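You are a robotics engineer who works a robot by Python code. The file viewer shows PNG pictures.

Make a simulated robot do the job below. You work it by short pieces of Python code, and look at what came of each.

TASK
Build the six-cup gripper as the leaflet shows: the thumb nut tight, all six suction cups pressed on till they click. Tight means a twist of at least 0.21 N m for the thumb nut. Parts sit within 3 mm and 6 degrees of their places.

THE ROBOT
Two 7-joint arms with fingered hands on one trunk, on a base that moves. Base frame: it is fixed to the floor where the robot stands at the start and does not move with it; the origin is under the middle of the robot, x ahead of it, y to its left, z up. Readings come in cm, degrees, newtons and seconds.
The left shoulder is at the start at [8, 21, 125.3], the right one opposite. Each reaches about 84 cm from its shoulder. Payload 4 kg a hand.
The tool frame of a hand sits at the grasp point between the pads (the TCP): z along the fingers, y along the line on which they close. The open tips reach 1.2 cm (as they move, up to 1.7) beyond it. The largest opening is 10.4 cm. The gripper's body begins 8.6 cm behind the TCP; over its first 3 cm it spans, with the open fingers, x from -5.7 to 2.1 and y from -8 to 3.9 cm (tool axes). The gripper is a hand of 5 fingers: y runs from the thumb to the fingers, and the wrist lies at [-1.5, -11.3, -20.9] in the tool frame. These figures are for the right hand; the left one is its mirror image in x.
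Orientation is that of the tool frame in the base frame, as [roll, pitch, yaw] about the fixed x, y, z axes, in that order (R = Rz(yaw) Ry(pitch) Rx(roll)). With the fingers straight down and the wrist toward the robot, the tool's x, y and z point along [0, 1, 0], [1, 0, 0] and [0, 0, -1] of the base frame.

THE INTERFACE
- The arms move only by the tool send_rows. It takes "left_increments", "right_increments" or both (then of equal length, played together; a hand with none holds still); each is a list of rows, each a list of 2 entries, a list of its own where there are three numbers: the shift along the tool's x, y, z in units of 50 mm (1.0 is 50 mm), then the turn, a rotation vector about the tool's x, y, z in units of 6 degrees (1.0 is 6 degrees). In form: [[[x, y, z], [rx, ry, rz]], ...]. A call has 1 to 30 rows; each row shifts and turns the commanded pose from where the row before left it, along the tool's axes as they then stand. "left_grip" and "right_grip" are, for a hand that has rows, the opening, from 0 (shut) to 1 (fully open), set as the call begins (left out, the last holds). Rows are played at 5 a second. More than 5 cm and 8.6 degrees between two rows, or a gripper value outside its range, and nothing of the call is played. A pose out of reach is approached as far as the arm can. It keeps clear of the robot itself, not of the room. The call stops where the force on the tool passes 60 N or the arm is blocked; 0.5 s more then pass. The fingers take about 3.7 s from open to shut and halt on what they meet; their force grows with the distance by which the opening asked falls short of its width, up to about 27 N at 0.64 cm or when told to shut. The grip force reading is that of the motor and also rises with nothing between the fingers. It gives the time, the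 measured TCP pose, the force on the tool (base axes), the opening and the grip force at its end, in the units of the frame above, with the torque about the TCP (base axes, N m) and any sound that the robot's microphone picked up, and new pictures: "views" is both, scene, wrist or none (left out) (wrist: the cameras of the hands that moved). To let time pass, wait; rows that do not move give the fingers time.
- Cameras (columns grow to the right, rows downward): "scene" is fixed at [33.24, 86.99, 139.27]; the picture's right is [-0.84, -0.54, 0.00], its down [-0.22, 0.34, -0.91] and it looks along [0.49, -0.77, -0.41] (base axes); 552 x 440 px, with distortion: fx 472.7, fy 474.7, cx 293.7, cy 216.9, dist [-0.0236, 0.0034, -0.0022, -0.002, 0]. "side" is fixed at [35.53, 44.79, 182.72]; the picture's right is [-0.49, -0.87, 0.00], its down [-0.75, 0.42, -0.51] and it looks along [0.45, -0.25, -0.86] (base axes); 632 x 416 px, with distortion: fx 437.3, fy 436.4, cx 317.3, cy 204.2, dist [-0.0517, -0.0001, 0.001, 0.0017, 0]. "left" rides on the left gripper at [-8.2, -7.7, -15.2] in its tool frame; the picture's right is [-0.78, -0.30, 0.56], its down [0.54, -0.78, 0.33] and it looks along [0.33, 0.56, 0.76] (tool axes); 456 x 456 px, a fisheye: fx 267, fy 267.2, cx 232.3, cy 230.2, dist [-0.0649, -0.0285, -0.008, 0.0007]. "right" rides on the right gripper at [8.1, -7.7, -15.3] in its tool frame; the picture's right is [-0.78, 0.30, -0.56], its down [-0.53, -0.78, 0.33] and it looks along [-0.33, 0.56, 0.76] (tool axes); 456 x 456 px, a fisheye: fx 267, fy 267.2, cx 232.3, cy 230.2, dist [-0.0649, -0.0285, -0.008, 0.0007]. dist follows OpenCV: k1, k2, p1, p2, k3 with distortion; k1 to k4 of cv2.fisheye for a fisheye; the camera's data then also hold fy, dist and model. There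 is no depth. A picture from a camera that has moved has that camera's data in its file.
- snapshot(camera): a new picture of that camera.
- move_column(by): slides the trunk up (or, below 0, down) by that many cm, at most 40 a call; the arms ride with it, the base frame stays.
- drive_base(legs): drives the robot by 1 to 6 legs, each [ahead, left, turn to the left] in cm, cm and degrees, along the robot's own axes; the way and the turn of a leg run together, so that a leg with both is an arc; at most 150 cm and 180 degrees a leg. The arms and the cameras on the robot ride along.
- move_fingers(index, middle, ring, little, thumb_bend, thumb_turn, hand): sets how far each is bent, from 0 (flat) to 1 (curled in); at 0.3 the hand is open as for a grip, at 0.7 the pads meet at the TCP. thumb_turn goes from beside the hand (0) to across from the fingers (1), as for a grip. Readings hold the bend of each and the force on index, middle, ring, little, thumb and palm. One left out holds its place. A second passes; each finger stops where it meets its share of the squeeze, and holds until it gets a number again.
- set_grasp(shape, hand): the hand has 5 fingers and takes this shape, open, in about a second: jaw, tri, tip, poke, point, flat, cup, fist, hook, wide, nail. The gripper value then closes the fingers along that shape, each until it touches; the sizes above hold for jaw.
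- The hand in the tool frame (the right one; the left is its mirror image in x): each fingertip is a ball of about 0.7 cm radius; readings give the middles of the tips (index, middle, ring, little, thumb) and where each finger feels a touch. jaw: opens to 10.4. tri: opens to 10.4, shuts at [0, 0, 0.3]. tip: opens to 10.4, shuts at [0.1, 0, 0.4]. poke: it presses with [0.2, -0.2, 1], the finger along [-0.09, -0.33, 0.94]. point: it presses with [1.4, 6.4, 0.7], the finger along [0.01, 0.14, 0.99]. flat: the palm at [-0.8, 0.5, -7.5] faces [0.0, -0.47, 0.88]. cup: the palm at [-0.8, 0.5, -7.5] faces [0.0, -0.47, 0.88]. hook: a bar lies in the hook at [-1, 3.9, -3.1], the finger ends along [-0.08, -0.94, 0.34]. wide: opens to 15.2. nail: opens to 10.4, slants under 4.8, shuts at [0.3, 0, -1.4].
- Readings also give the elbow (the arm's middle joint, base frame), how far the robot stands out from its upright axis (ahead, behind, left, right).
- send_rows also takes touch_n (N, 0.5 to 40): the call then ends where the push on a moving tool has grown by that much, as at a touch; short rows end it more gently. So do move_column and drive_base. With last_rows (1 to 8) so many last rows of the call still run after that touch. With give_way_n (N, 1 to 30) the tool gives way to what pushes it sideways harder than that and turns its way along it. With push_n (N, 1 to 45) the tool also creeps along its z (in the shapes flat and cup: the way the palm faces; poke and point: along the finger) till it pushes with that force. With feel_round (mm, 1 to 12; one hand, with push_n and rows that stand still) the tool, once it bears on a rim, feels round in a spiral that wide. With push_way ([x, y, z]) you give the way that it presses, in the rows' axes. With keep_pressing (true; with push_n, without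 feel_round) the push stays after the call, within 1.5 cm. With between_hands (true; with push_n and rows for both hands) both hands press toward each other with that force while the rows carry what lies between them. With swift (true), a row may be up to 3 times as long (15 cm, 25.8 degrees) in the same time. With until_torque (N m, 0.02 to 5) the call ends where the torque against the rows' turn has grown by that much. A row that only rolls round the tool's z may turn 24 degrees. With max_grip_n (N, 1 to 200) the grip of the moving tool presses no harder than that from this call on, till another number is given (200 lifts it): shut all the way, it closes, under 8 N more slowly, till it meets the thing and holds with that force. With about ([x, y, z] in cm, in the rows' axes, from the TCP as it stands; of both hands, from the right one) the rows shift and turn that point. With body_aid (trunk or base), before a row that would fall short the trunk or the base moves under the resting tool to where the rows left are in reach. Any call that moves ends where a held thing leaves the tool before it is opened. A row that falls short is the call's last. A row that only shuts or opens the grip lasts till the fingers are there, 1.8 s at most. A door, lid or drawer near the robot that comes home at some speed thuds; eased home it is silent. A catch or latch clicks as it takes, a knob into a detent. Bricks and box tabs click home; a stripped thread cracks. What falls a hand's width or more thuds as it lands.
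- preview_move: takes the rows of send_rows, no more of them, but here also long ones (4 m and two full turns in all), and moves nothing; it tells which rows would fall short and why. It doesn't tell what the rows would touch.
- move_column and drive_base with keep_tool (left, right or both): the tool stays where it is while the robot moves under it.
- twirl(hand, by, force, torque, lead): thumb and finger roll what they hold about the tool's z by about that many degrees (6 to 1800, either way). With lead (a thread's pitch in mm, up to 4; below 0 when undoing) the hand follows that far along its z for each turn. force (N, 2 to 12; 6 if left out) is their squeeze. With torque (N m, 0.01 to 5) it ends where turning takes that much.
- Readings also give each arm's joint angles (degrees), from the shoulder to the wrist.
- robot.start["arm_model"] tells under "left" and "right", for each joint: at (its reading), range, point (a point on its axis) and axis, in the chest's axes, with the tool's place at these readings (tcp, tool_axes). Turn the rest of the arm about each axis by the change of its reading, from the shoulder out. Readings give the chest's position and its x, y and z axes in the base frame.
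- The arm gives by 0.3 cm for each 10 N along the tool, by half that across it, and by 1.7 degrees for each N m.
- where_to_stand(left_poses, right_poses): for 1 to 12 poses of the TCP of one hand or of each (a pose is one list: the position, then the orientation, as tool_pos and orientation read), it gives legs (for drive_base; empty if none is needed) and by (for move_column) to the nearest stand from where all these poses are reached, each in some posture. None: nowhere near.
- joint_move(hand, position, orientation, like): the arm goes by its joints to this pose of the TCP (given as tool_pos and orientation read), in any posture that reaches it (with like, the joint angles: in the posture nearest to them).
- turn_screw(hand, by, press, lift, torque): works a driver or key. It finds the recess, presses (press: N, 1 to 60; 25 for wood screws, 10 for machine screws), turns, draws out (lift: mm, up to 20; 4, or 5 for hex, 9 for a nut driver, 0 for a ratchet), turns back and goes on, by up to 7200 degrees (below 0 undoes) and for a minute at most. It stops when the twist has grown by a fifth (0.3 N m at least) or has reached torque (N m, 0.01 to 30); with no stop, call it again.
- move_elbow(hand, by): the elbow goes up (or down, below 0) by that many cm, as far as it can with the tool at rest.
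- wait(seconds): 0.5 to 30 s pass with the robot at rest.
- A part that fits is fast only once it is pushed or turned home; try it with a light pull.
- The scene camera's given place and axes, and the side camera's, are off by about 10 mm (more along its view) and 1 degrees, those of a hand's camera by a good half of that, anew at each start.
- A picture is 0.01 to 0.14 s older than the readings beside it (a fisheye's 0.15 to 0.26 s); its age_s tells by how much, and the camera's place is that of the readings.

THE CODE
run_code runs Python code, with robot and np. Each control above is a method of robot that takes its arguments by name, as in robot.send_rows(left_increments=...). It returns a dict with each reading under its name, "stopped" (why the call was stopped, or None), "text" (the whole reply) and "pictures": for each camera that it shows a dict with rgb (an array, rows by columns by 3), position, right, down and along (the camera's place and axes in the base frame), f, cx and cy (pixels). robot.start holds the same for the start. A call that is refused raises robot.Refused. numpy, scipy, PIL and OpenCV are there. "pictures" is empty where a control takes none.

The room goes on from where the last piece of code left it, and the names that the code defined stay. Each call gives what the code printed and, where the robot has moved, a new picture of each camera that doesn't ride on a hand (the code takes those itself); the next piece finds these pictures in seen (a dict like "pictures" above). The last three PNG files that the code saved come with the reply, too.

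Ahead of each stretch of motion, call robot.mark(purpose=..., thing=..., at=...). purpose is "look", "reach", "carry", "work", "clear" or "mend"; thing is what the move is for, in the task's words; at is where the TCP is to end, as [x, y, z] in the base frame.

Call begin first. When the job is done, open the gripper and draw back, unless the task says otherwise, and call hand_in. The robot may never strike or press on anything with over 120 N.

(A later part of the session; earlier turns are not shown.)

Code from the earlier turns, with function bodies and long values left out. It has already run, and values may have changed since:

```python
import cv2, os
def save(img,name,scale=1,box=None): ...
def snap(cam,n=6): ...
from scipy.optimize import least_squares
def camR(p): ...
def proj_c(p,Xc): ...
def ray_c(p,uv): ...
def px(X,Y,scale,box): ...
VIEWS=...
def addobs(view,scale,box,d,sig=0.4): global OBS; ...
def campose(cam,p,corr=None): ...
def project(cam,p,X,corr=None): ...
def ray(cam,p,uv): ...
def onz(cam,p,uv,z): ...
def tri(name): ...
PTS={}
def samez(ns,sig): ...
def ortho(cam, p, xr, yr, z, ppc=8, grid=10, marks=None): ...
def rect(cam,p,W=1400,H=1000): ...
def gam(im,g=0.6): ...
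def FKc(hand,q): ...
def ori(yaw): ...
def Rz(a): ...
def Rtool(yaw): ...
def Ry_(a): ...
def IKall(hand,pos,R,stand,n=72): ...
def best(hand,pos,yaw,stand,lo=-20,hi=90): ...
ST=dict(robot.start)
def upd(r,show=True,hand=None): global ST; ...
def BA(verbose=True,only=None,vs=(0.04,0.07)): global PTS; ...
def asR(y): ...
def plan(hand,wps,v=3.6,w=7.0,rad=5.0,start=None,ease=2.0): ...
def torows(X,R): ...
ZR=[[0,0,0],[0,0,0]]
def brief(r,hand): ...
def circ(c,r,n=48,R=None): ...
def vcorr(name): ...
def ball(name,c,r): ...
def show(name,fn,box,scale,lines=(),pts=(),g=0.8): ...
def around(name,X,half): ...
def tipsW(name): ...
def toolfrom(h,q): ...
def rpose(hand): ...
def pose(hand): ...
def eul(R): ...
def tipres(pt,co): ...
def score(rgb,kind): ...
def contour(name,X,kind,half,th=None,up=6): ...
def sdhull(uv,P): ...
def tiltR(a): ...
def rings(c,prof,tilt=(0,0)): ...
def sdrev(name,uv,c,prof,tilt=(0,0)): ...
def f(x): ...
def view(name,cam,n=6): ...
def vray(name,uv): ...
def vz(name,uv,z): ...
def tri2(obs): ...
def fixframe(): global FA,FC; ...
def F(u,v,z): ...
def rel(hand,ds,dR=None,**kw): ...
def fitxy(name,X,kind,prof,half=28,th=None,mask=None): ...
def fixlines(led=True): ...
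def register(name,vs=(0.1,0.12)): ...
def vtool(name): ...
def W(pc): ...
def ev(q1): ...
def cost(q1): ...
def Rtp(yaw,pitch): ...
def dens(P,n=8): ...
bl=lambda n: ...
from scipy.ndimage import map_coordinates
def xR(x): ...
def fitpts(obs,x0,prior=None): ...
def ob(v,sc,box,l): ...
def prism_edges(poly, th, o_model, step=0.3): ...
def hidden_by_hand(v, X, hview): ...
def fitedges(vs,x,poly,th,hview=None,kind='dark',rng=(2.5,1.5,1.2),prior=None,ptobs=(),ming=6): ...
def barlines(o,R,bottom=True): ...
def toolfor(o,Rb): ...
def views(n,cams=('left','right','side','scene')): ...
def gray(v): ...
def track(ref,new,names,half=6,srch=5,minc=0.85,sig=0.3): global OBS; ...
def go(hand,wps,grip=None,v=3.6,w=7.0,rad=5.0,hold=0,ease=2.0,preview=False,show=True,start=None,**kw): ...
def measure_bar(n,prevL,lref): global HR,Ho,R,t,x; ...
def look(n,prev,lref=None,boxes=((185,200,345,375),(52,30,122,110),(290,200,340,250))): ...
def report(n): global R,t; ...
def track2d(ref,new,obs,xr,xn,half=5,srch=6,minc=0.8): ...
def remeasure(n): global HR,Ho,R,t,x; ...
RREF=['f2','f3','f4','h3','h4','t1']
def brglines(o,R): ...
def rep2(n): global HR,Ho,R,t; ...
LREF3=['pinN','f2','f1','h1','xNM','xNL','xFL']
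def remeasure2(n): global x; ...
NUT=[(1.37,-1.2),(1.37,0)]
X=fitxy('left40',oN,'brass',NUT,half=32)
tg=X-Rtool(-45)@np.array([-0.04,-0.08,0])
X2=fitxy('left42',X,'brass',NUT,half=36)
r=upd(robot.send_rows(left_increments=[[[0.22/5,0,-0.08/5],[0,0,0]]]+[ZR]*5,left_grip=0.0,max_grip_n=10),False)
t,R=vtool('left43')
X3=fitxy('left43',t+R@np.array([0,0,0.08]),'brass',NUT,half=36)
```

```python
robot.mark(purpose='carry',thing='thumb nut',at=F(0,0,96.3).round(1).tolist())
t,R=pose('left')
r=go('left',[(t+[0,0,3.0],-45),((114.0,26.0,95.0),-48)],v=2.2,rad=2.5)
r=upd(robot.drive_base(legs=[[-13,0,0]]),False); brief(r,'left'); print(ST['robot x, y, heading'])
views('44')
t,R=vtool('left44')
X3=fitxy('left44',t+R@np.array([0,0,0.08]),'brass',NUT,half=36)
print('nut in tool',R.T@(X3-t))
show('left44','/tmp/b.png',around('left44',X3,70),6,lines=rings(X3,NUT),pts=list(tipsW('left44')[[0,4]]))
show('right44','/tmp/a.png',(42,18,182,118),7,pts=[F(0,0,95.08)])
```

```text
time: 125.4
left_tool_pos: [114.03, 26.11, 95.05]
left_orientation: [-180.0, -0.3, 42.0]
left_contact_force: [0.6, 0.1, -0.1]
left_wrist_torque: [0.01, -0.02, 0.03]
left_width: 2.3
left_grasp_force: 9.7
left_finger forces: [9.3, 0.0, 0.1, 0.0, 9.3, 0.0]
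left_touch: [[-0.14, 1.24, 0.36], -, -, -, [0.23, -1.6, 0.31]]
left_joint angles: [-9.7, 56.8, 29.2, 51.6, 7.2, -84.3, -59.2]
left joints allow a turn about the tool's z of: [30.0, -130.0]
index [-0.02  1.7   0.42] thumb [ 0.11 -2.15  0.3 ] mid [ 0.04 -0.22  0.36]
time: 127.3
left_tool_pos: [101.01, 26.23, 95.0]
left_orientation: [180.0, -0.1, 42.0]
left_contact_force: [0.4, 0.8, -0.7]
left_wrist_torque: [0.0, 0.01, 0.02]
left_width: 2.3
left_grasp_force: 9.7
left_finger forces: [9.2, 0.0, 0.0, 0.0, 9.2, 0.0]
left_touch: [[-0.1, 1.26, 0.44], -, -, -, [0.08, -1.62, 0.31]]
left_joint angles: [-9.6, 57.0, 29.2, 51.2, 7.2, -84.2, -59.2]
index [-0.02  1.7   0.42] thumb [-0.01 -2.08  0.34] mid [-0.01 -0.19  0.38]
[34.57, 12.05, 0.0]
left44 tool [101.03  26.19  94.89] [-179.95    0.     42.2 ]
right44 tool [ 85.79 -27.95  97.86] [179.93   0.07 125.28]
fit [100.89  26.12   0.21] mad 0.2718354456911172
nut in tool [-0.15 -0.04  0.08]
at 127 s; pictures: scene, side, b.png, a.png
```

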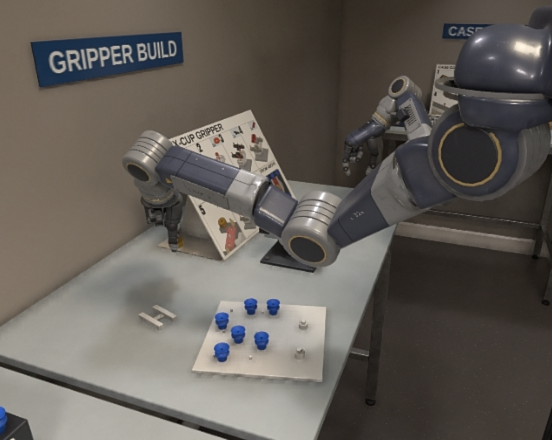

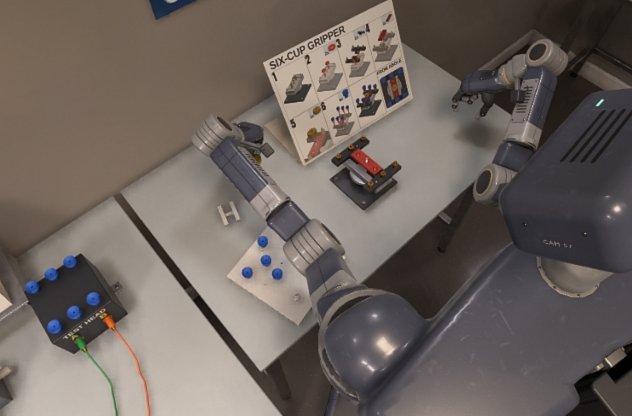

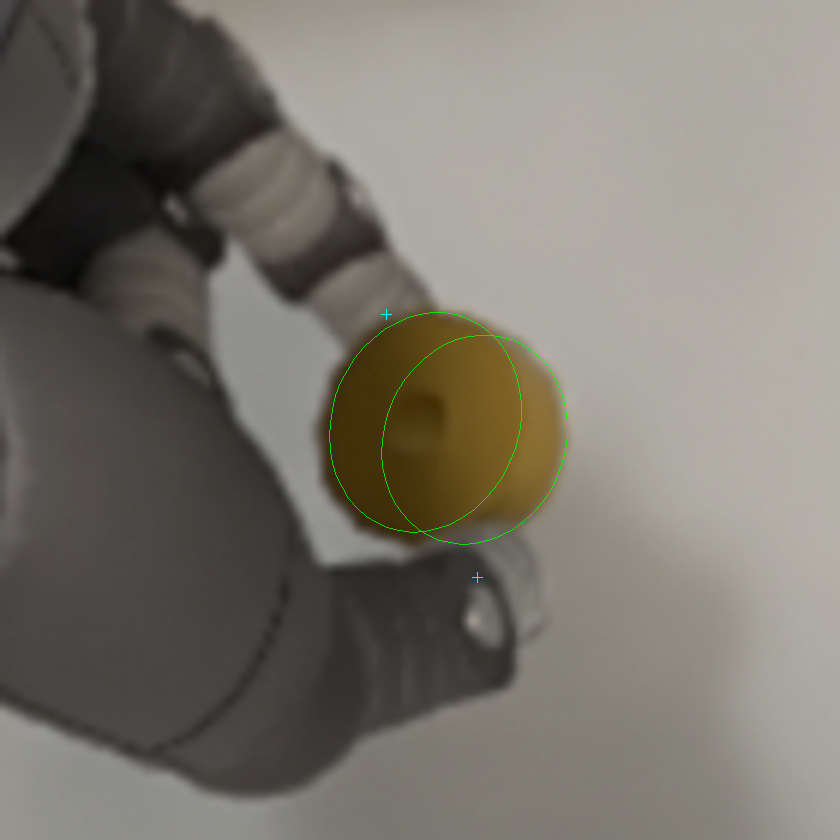

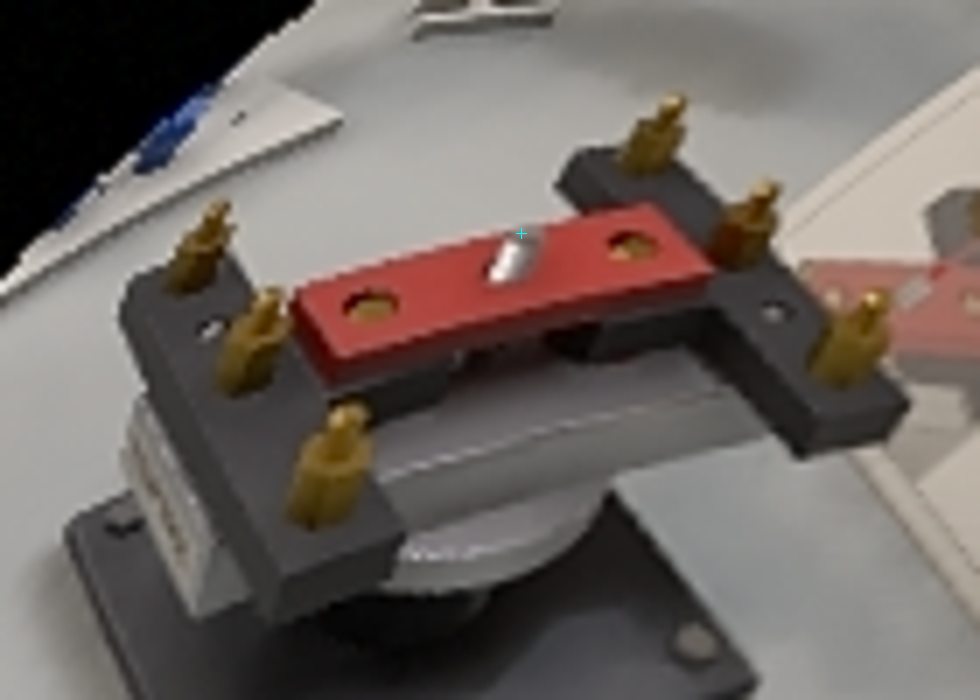

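```python
tg=F(0,0,97.3)-Rtool(-77)@np.array([-0.1,-0.15,0])
wps=[((94.5,18.0,100.0),-60),(tg+[0.3,1.0,2.4],-77),(tg,-77)]
go('left',wps,preview=True)
r=go('left',wps,rad=4)
views('45')
print(RREF, LREF3)
track('right13','right45',RREF); register('right45',(0.3,0.3))
track('left34','left45',LREF3); register('left45')
t,R=vtool('left45'); print(t)
X3=fitxy('left45',t+R@np.array([0,0,0.08]),'brass',NUT,half=36)
print('nut in tool',R.T@(X3-t), X3)
show('left45','/tmp/b.png',around('left45',X3,100),4.5,lines=rings(X3,NUT),pts=list(tipsW('left45')[[0,4]])+[F(0,0,95.08)])
show('right45','/tmp/a.png',(72,0,172,90),9,lines=rings(X3,NUT),pts=[F(0,0,95.08)])
```

```text
11 rows; every row is in reach
time: 130.4
left_tool_pos: [86.97, 1.78, 97.38]
left_orientation: [180.0, 0.0, 13.0]
left_contact_force: [-0.1, -0.1, -1.0]
left_wrist_torque: [-0.01, 0.0, 0.02]
left_width: 2.3
left_grasp_force: 10.1
left_finger forces: [9.2, 0.1, 0.0, 0.1, 9.2, 0.0]
left_touch: [[-0.13, 1.3, 0.37], -, -, -, [0.06, -1.53, 0.27]]
left_joint angles: [-37.1, 49.8, 22.2, 67.2, 14.0, -93.5, -54.4]
left joints allow a turn about the tool's z of: [60.0, -160.0]
index [-0.02  1.7   0.42] thumb [-0.01 -2.08  0.34] mid [-0.01 -0.19  0.38]
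left45 tool [87.01  1.83 97.36] [179.97   0.07  13.04]
right45 tool [ 85.81 -27.97  97.86] [179.94   0.07 125.3 ]
['f2', 'f3', 'f4', 'h3', 'h4', 't1'] ['pinN', 'f2', 'f1', 'h1', 'xNM', 'xNL', 'xFL']
register right45 [-0.07 -0.14  0.03] [0.03 0.07 0.03] res {'f2': 0.1, 'f3': 0.2, 'f4': 0.3, 'h4': 0.5, 't1': 0.0}
register left45 [-0.15 -0.13  0.03] [ 0.01 -0.04 -0.01] res {'pinN': 0.3, 'f2': 0.4, 'f1': 0.2, 'h1': 0.6, 'xNM': 0.5, 'xNL': 0.1, 'xFL': 0.2}
[86.87  1.7  97.4 ]
fit [86.75  1.78  1.13] mad 5.037496260325861
nut in tool [-0.1  -0.1   0.08] [86.75  1.78 97.32]
at 130 s; pictures: scene, side, b.png, a.png
```

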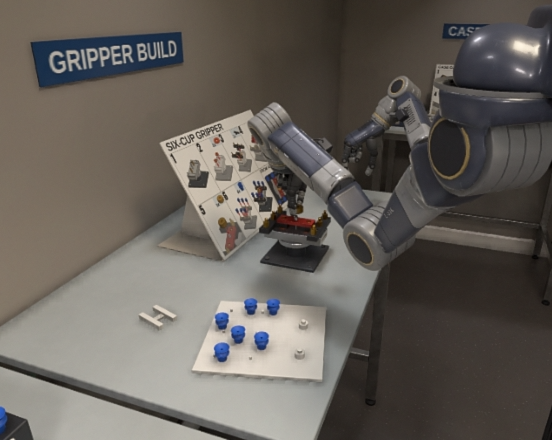

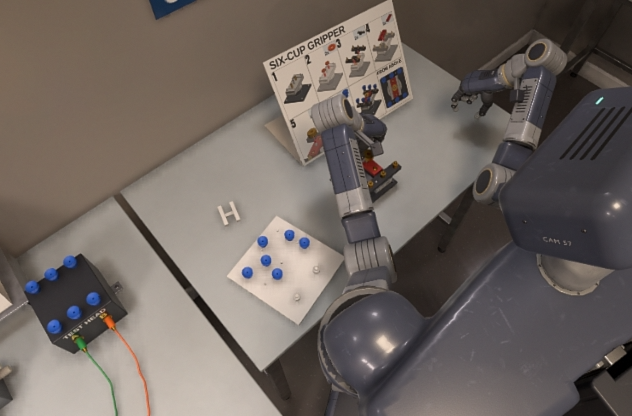

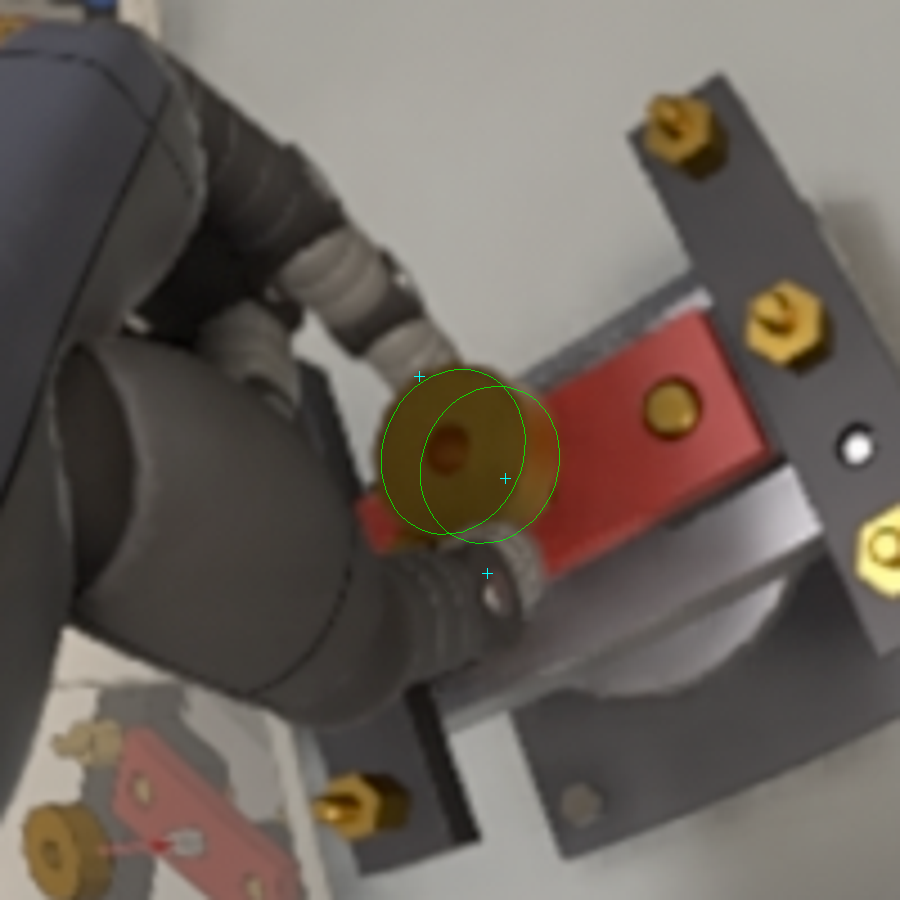

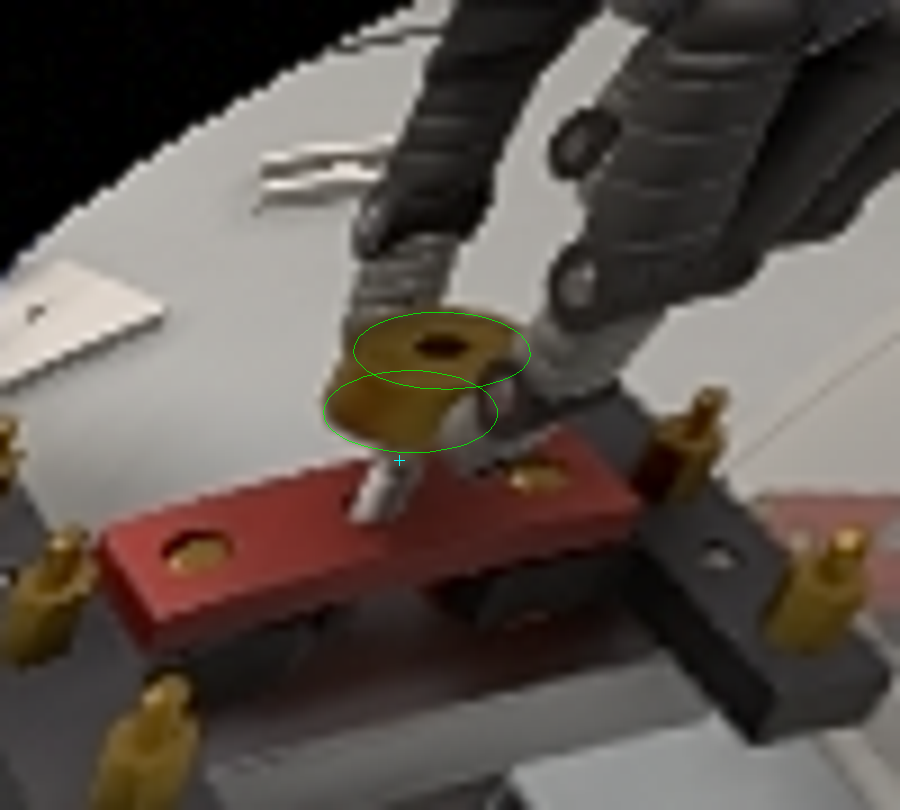

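```python
bl=around('left45',X3,100)
H=tri2([('left45',px(447,449,4.5,bl),1),('right45',px(440,347,9,(72,0)),1)]); print(H)
bl2=around('left45',X3,35); print(bl2)
show('left45','/tmp/b.png',bl2,13,g=0.6)
show('right45','/tmp/a.png',(98,22,142,66),20,g=0.6)
show('scene45','/tmp/c.png',around('scene45',X3,22),20,g=0.6)
```

```text
res [0.52, 0.31]
[86.73  1.76 97.39]
(204, 245, 274, 315)
at 130 s; pictures: b.png, a.png, c.png
```

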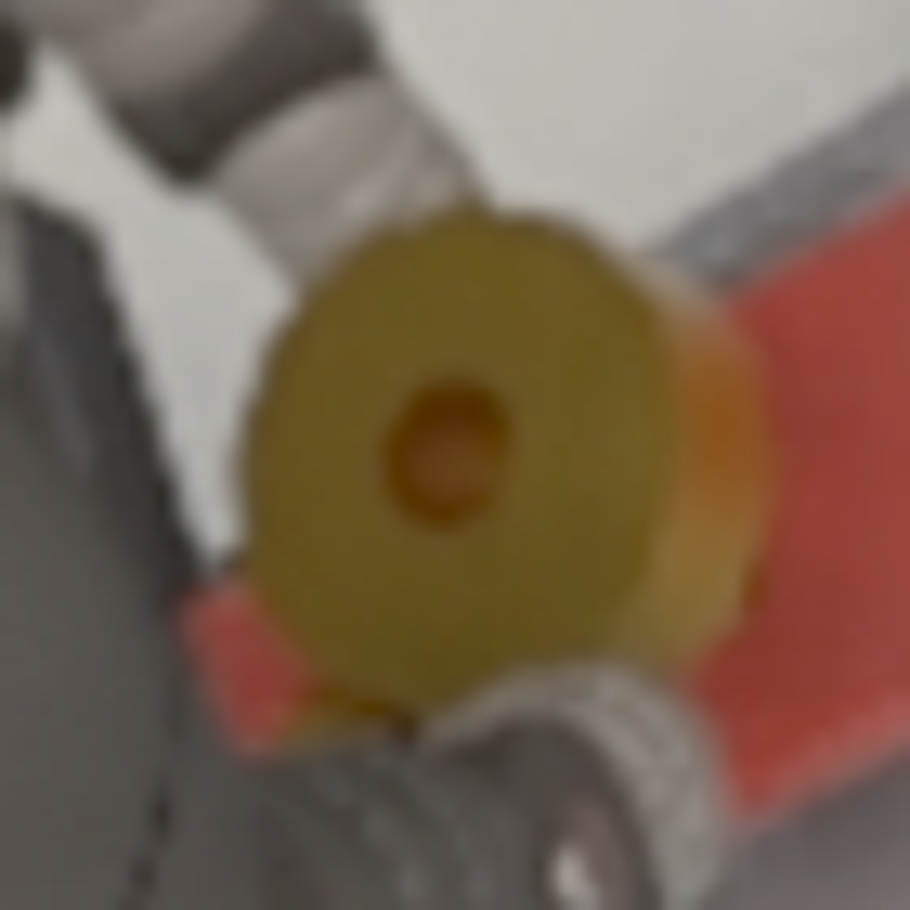

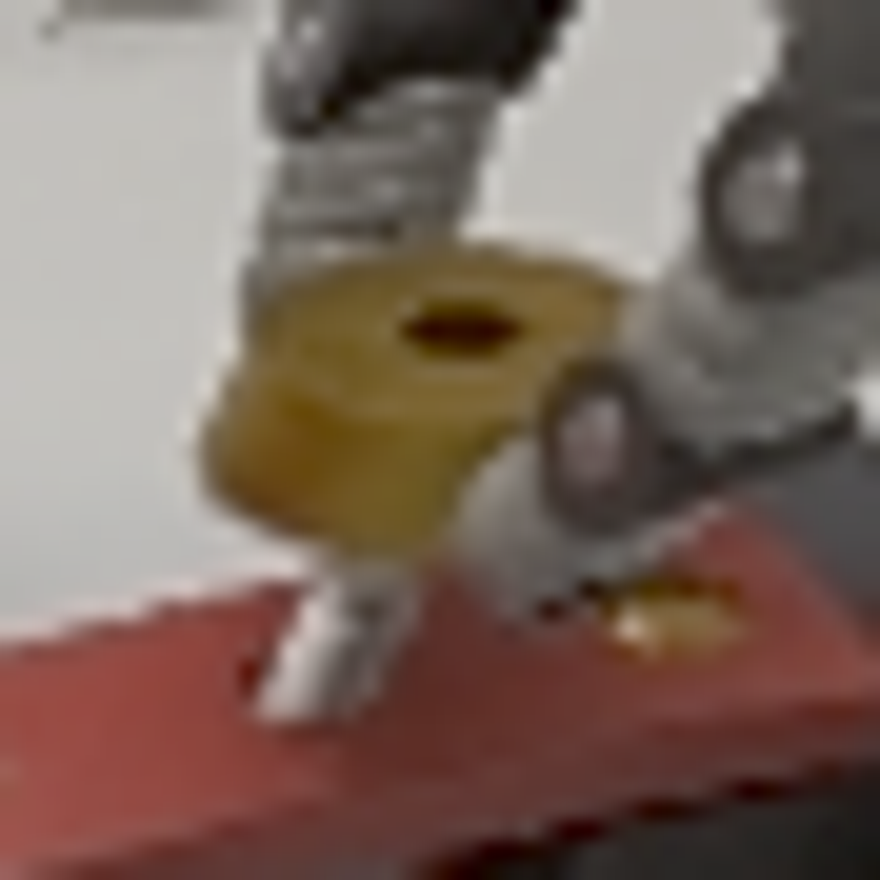

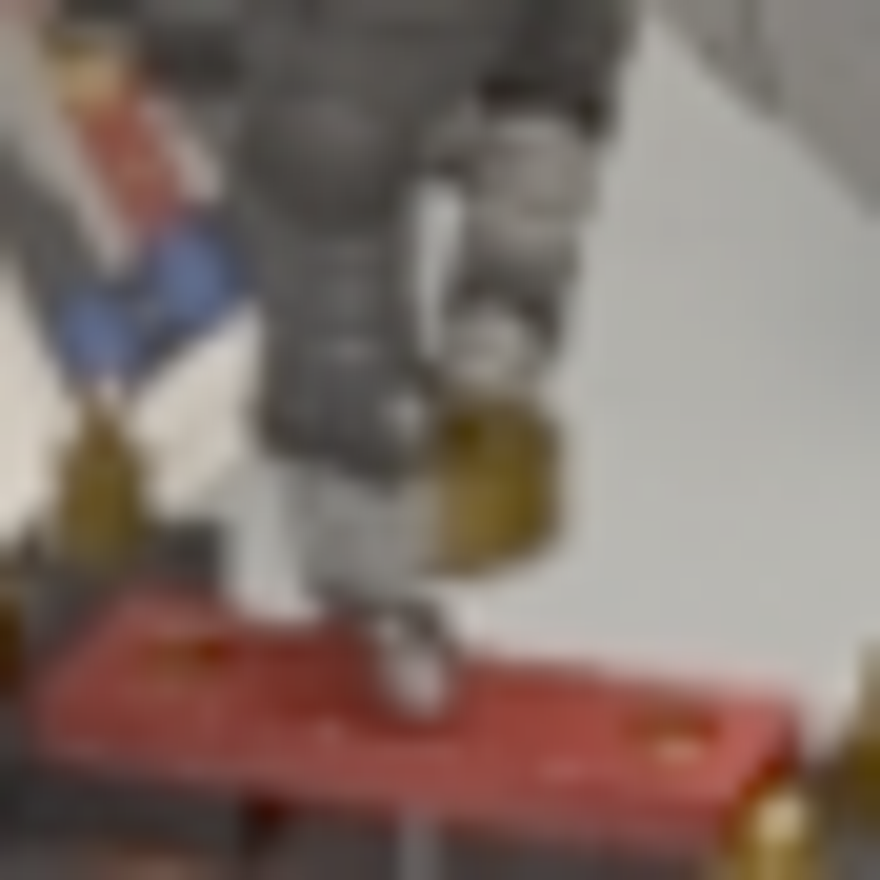

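```python
br=(98,22,142,66)
def dring(name,uv,c,r,z,tilt):
    C=project(*VIEWS[name],circ(np.array(c)+tiltR(tilt)[:,2]*z,r,97,tiltR(tilt))[:-1],vcorr(name)); return sdhull(np.array(uv),C)
LT=[px(a,b,13,bl2) for a,b in [(238,465),(258,360),(305,290),(400,225),(520,212),(600,245),(660,320),(675,420),(660,530),(615,615),(350,700),(260,590)]]
LB=[px(a,b,13,bl2) for a,b in [(720,305),(765,370),(780,460),(755,580),(695,668)]]
RT=[px(a,b,20,br) for a,b in [(262,320),(330,268),(460,243),(570,260),(625,295),(400,420),(310,395)]]
RB=[px(a,b,20,br) for a,b in [(200,455),(230,505),(320,545),(400,560)]]
hl=px(447,452,13,bl2); hr=px(462,330,20,br)
def res(x):
    c=x[:3]; tl=x[3:5]; r,h=x[5:7]
    return np.r_[dring('left45',LT,c,r,0,tl),dring('left45',LB,c,r,-h,tl),dring('right45',RT,c,r,0,tl),dring('right45',RB,c,r,-h,tl),
      2*(project(*VIEWS['left45'],c,vcorr('left45'))[0]-hl),2*(project(*VIEWS['right45'],c,vcorr('right45'))[0]-hr)]
s=least_squares(res,np.r_[H,0,0,1.4,1.2]); print(s.x,np.abs(s.fun).mean(), np.sqrt(np.diag(np.linalg.inv(s.jac.T@s.jac)))*0.4)
NC=s.x[:3]; NT=s.x[3:5]; NUT=[(s.x[5],-s.x[6]),(s.x[5],0)]
NB=NC-tiltR(NT)[:,2]*s.x[6]; print('bottom',NB,'stud',F(0,0,95.08),PTS.get('stud'))
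t,R=vtool('left45'); print('in tool',R.T@(NC-t),R.T@(NB-t))
show('left45','/tmp/b.png',bl2,13,g=0.6,lines=rings(NC,NUT,NT))
show('right45','/tmp/a.png',br,20,g=0.6,lines=rings(NC,NUT,NT)+rings(F(0,0,95.08),[(0.3,0),(0.3,-1)]))
```

```text
[86.77  1.77 97.37 -0.63  1.45  1.47  1.14] 0.24452051106150685 [0.02 0.01 0.02 0.96 0.94 0.01 0.04]
bottom [86.74  1.75 96.23] stud [86.99  1.8  95.08] [86.99  1.8  95.08]
in tool [-0.09 -0.09  0.03] [-0.12 -0.08  1.17]
at 130 s; pictures: b.png, a.png
```

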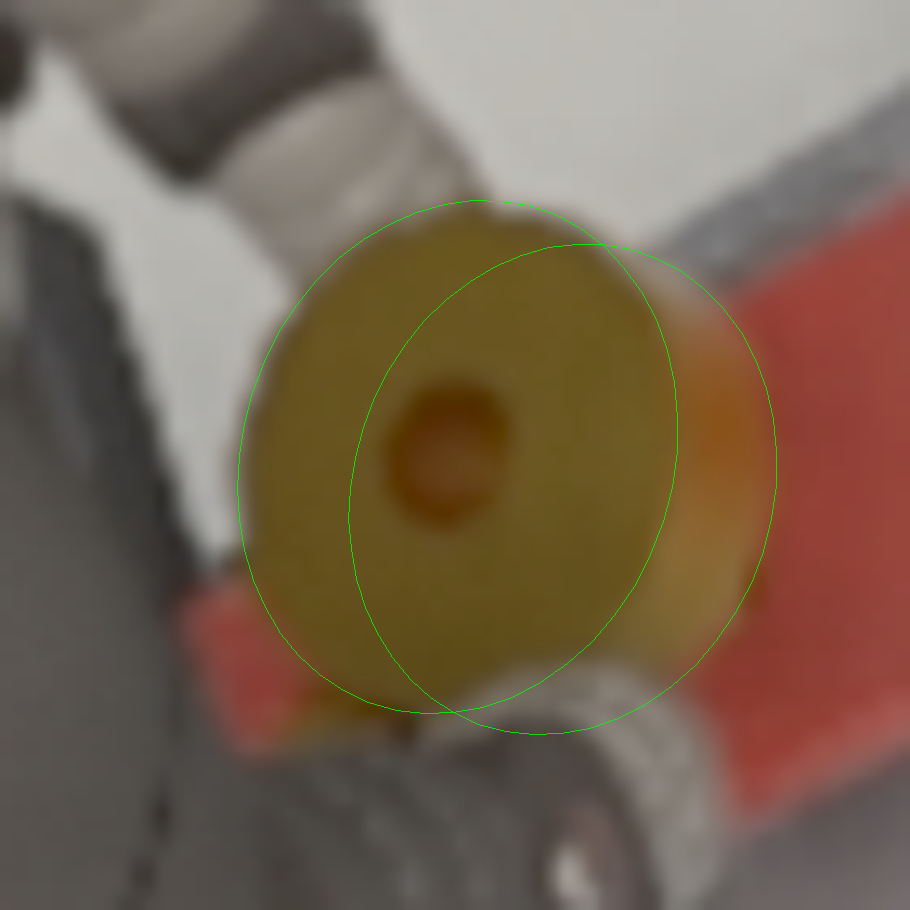

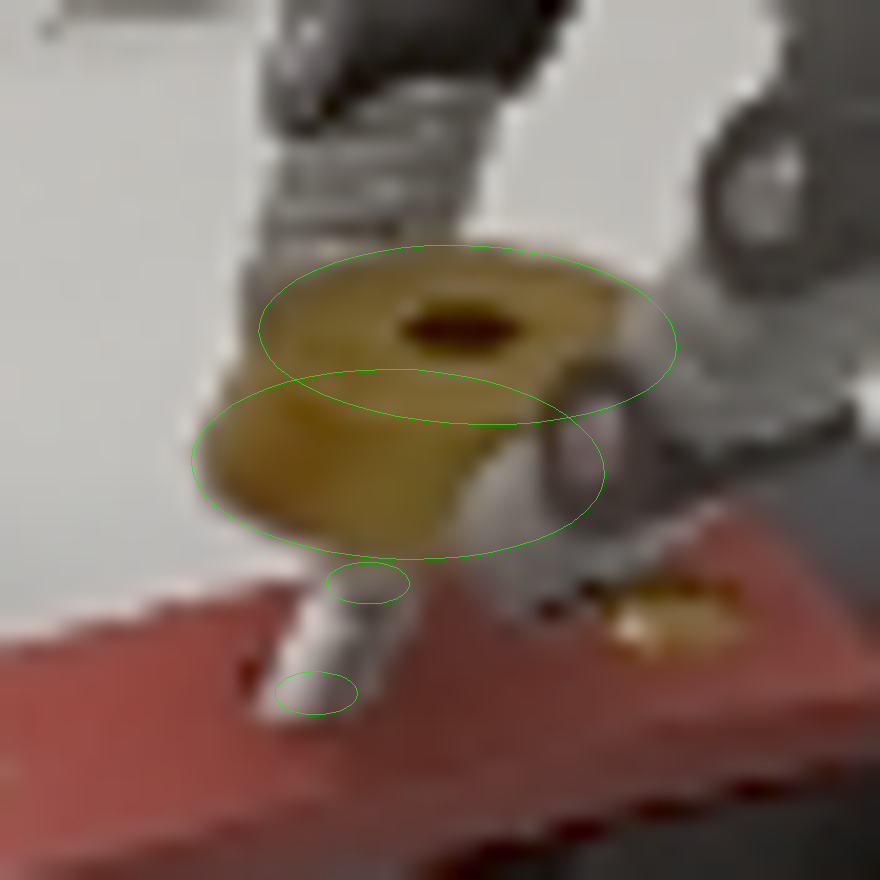

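```python
NinT=(R.T@(NC-t),R.T@(NB-t))
r=rel('left',[[0.24,0.05,-0.45],[0.24,0.05,-0.95]],v=0.5,touch_n=3)
def nutnow(n):
    views(n,('left','right'))
    track('right13','right'+n,RREF); register('right'+n,(0.3,0.3))
    track('left34','left'+n,LREF3); register('left'+n)
    t,R=vtool('left'+n); c=t+R@NinT[0]; print('tool',t,'nut top',c,'bottom',t+R@NinT[1],'stud',F(0,0,95.08))
    show('left'+n,'/tmp/b.png',(194,235,284,325),10,g=0.6,lines=rings(c,NUT,NT))
    show('right'+n,'/tmp/a.png',(92,26,142,76),18,g=0.6,lines=rings(c,NUT,NT)+rings(F(0,0,95.08),[(0.4,-1)]))
nutnow('46')
```

```text
time: 131.7
left_tool_pos: [87.32, 1.8, 96.48]
left_orientation: [180.0, 0.0, 13.0]
left_contact_force: [-0.1, 0.7, -0.8]
left_wrist_torque: [-0.07, -0.01, -0.03]
left_width: 2.42
left_grasp_force: 10.6
left_finger forces: [10.0, 0.0, 0.1, 0.1, 9.8, 0.0]
left_touch: [[-0.12, 1.25, 0.41], -, -, -, [0.16, -1.49, 0.27]]
left_joint angles: [-36.7, 49.3, 22.3, 66.2, 14.3, -92.3, -55.2]
left joints allow a turn about the tool's z of: [60.0, -160.0]
index [-0.01  1.84  0.39] thumb [ 0.04 -2.01  0.17] mid [ 0.01 -0.08  0.28]
left46 tool [87.48  1.87 96.59] [179.8   -0.07  13.02]
right46 tool [ 85.81 -27.98  97.86] [179.93   0.08 125.3 ]
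register right46 [-0.04 -0.12  0.02] [0.04 0.06 0.01] res {'f2': 0.1, 'f3': 0.2, 'f4': 0.3, 'h4': 0.5, 't1': 0.0}
register left46 [-0.3  -0.05  0.17] [-0.03  0.09 -0.08] res {'pinN': 0.3, 'f2': 0.2, 'f1': 0.1, 'h1': 0.4, 'xNM': 0.7, 'xNL': 0.1, 'xFL': 0.1}
tool [87.16  1.83 96.74] nut top [87.05  1.9  96.7 ] bottom [87.02  1.88 95.57] stud [86.99  1.8  95.08]
at 132 s; pictures: scene, side, b.png, a.png
```

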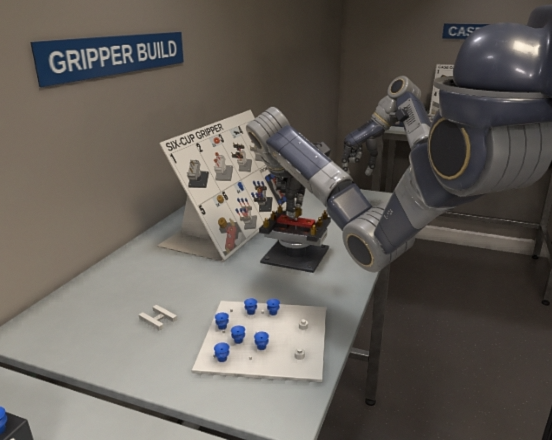

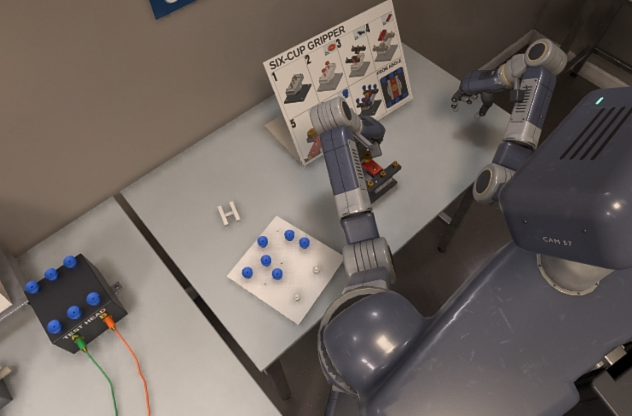

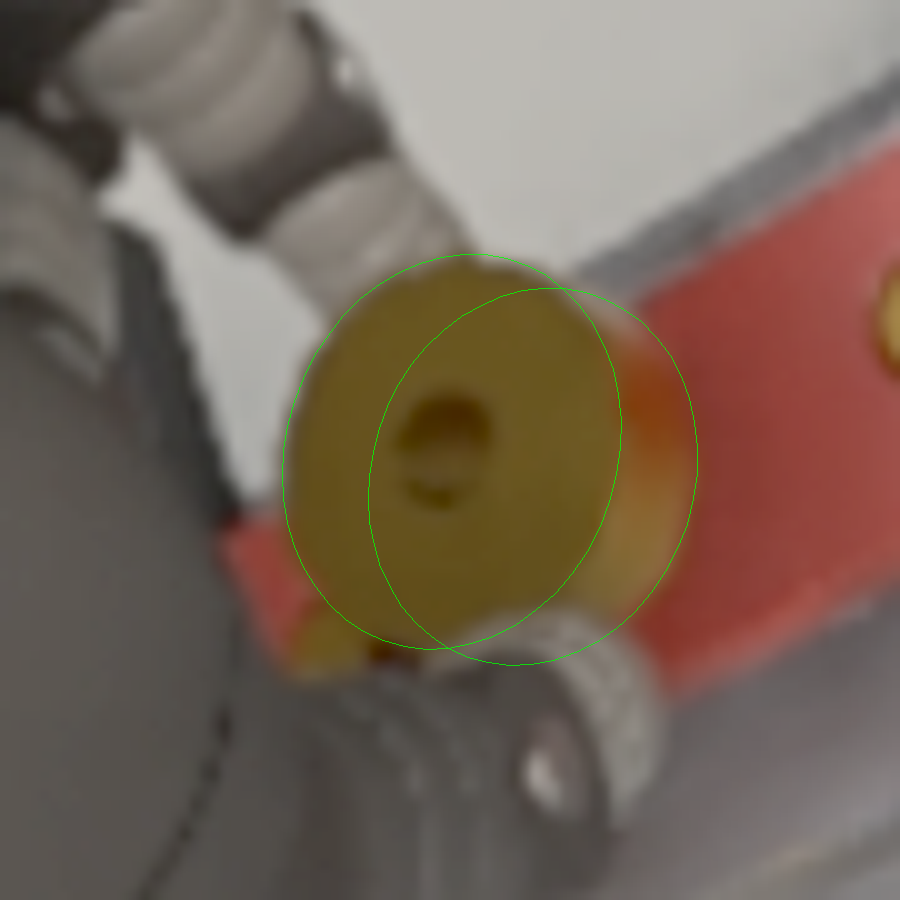

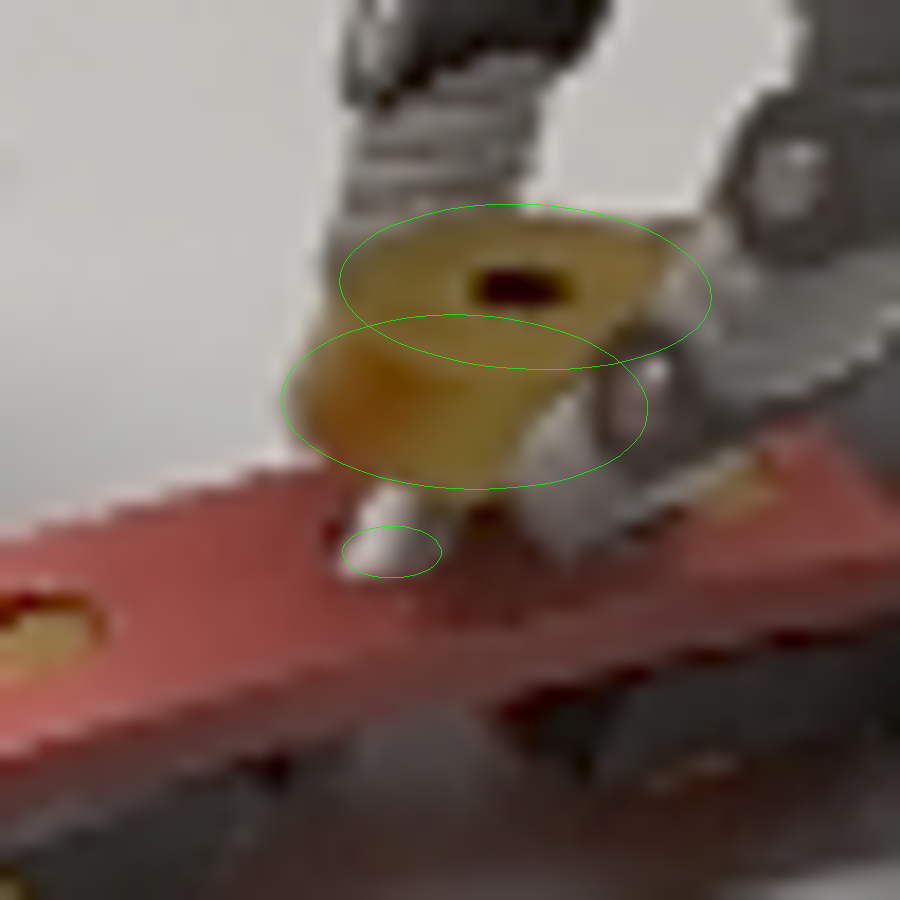

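```python
r=rel('left',[[-0.02,-0.08,-0.3],[-0.02,-0.08,-1.15]],v=0.15,touch_n=3,ease=1)
nutnow('47')
```

```text
time: 133.6
left_tool_pos: [87.26, 1.7, 95.96]
left_orientation: [179.9, 0.0, 13.0]
left_contact_force: [-0.7, -1.3, 1.6]
left_wrist_torque: [-0.07, 0.0, -0.01]
left_width: 2.49
left_grasp_force: 9.7
left_finger forces: [10.0, 0.0, 0.0, 0.1, 9.4, 0.1]
left_touch: [[-0.12, 1.34, 0.38], -, -, -, [0.14, -1.51, 0.23]]
left_joint angles: [-36.7, 48.9, 22.3, 66.0, 14.5, -91.6, -55.4]
left joints allow a turn about the tool's z of: [60.0, -160.0]
stopped in row 7 (left hand): the force on the tool changed by as much as was asked; the commanded pose now lies on the row's line, as far along as the tool got
index [-0.01  1.84  0.39] thumb [ 0.04 -2.01  0.17] mid [ 0.01 -0.08  0.28]
left47 tool [87.36  1.81 95.98] [179.81   0.1   13.08]
right47 tool [ 85.81 -27.99  97.86] [179.93   0.08 125.3 ]
register right47 [-0.05 -0.15 -0.01] [-0.03  0.03  0.13] res {'f2': 0.2, 'f3': 0.2, 'f4': 0.2, 'h4': 0.2, 't1': 0.0}
register left47 [-0.24  0.    0.1 ] [ 0.   -0.02  0.04] res {'pinN': 0.2, 'f2': 0.3, 'f1': 0.1, 'h1': 0.4, 'xNM': 0.7, 'xNL': 0.1, 'xFL': 0.1}
tool [87.12  1.81 96.09] nut top [87.02  1.87 96.06] bottom [86.99  1.86 94.92] stud [86.99  1.8  95.08]
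at 134 s; pictures: scene, side, b.png, a.png
```

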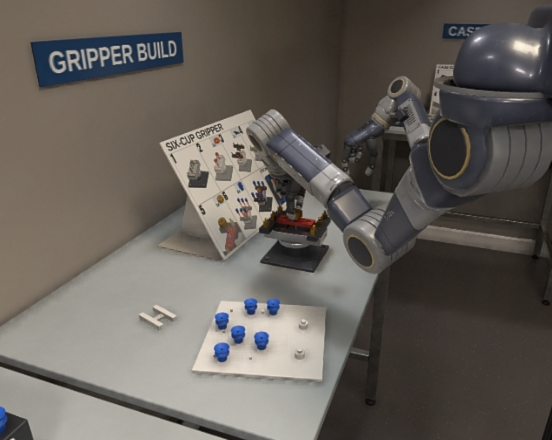

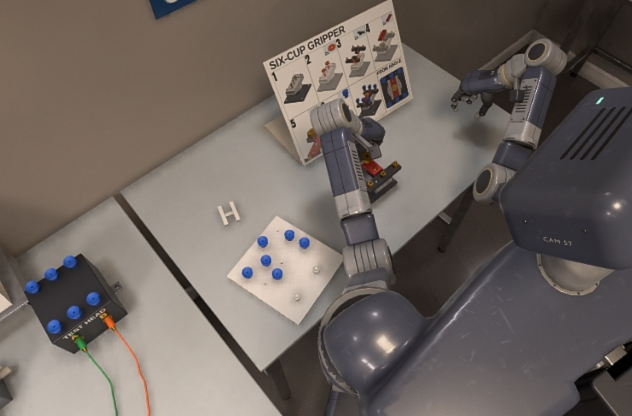

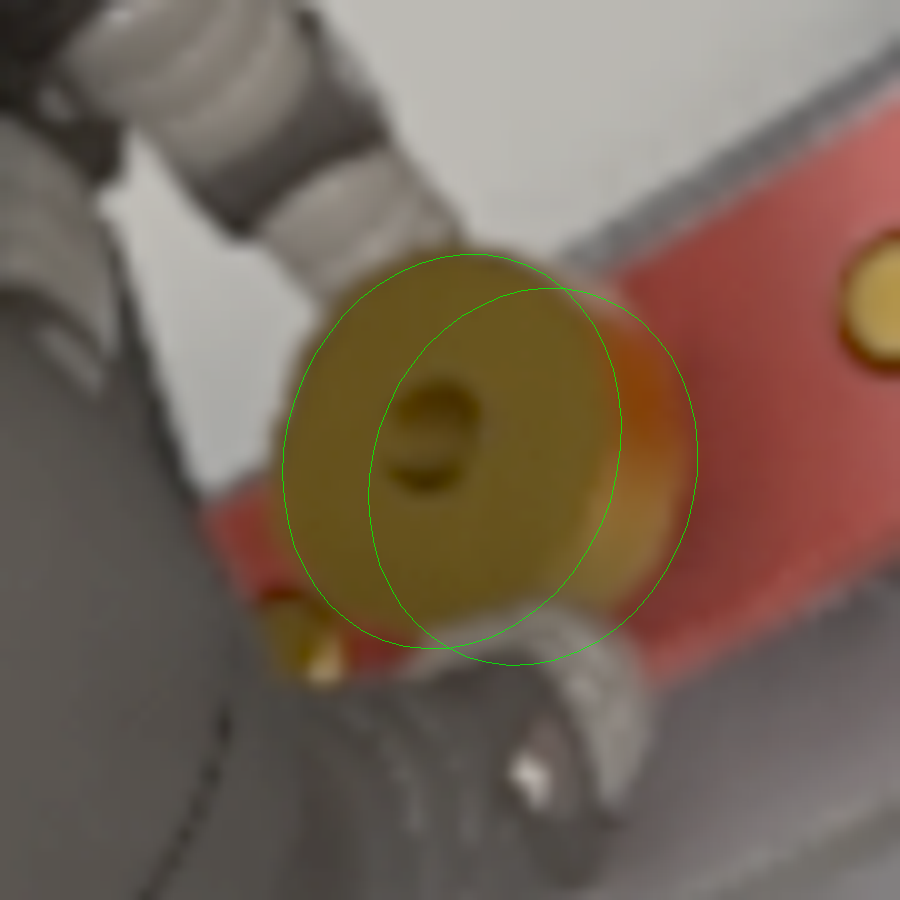

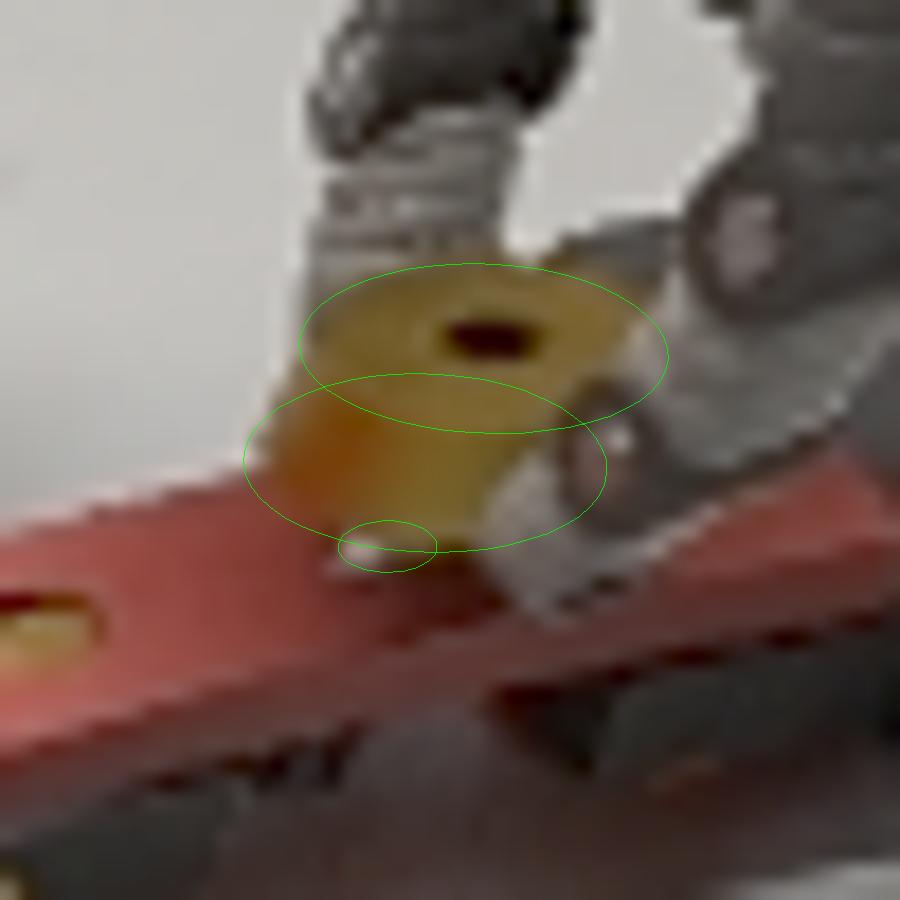

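```python
def holeuv(name,X,half=7,kind='dark'):
    cam,q=VIEWS[name]; u=project(cam,q,X,vcorr(name))[0]
    G=cv2.GaussianBlur(q['rgb'].astype(np.float32)[...,:2].mean(2),(0,0),0.5)
    for i in range(4):
        g=np.arange(-half,half+.01,.25); GX,GY=np.meshgrid(g,g); m=(GX**2+(GY*(2.2 if cam=='right' else 1))**2)<half**2
        S=map_coordinates(G,[u[1]+GY,u[0]+GX],order=1); bg=np.percentile(S[m],75); w=np.clip((bg-S)/(bg-S[m].min()),0.25,0.5)-0.25; w=w*m
        u=u+np.array([(w*GX).sum(),(w*GY).sum()])/w.sum()
    return u
for n,c in [('45',NC),('46',[87.05,1.9,96.7]),('47',[87.02,1.8,96.1])]:
    a=holeuv('left'+n,np.array(c),9); b=holeuv('right'+n,np.array(c),6)
    Hh=tri2([('left'+n,a,1),('right'+n,b,1)]); t,R=vtool('left'+n); print(n,a,b,Hh,R.T@(Hh-t))
```

```text
res [0.48, 0.29]
45 [237.56 279.33] [120.6   38.02] [86.75  1.76 97.39] [-0.1  -0.08  0.01]
res [0.43, 0.26]
46 [237.79 278.87] [120.39  41.56] [87.04  1.85 96.69] [-0.11 -0.04  0.04]
res [0.06, 0.03]
47 [237.17 278.09] [118.83  44.34] [87.02  1.79 96.16] [-0.1   0.   -0.07]
at 134 s; pictures: none, as the robot has not moved
```

```python
robot.mark(purpose='work',thing='thumb nut',at=F(0,0,95.3).round(1).tolist())
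rows=[[[0,0,0],[0,0,a/6]] for a in [4,8,9,9,9,8,4]]
r=upd(robot.send_rows(left_increments=rows,about=[-0.1,0,0],push_n=3,until_torque=0.2),False); brief(r,'left')
views('48',('left','right'))
track('right13','right48',RREF); register('right48',(0.3,0.3))
b=holeuv('right48',F(0,0,96.15),6); o,d=vray('right48',b); d=d[0]; s_=((F(0,0,0)-o)[:2]@d[:2])/(d[:2]@d[:2]); print('nut top',o+s_*d)
show('left48','/tmp/b.png',(139,180,339,380),4.5,g=0.6)
show('right48','/tmp/a.png',(92,26,142,76),18,g=0.6,lines=rings(o+s_*d,NUT))
```

```text
time: 135.4
left_tool_pos: [87.32, 1.67, 96.07]
left_orientation: [179.9, 0.3, -38.3]
left_contact_force: [-1.2, -1.9, 3.3]
left_wrist_torque: [-0.04, 0.02, 0.05]
left_width: 2.23
left_grasp_force: 10.0
left_finger forces: [11.4, 0.0, 0.0, 0.0, 9.1, 0.1]
left_touch: [[-0.24, 1.54, 0.38], -, -, -, [-0.03, -1.4, 0.28]]
left_joint angles: [-26.4, 71.0, 13.1, 22.2, 24.0, -102.2, -101.9]
left joints allow a turn about the tool's z of: [10.0, -210.0]
index [-0.09  1.92  0.37] thumb [-0.07 -1.92  0.41] mid [-0.08  0.    0.39]
left48 tool [87.3   1.56 95.92] [179.73   0.18 -38.22]
right48 tool [ 85.8  -28.02  97.9 ] [179.82  -0.   125.29]
register right48 [-0.08 -0.09 -0.04] [-0.05  0.09 -0.01] res {'f2': 0.2, 'f3': 0.2, 'f4': 0.3, 'h4': 0.5, 't1': 0.1}
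nut top [87.21  1.7  95.89]
at 135 s; pictures: scene, side, b.png, a.png
```

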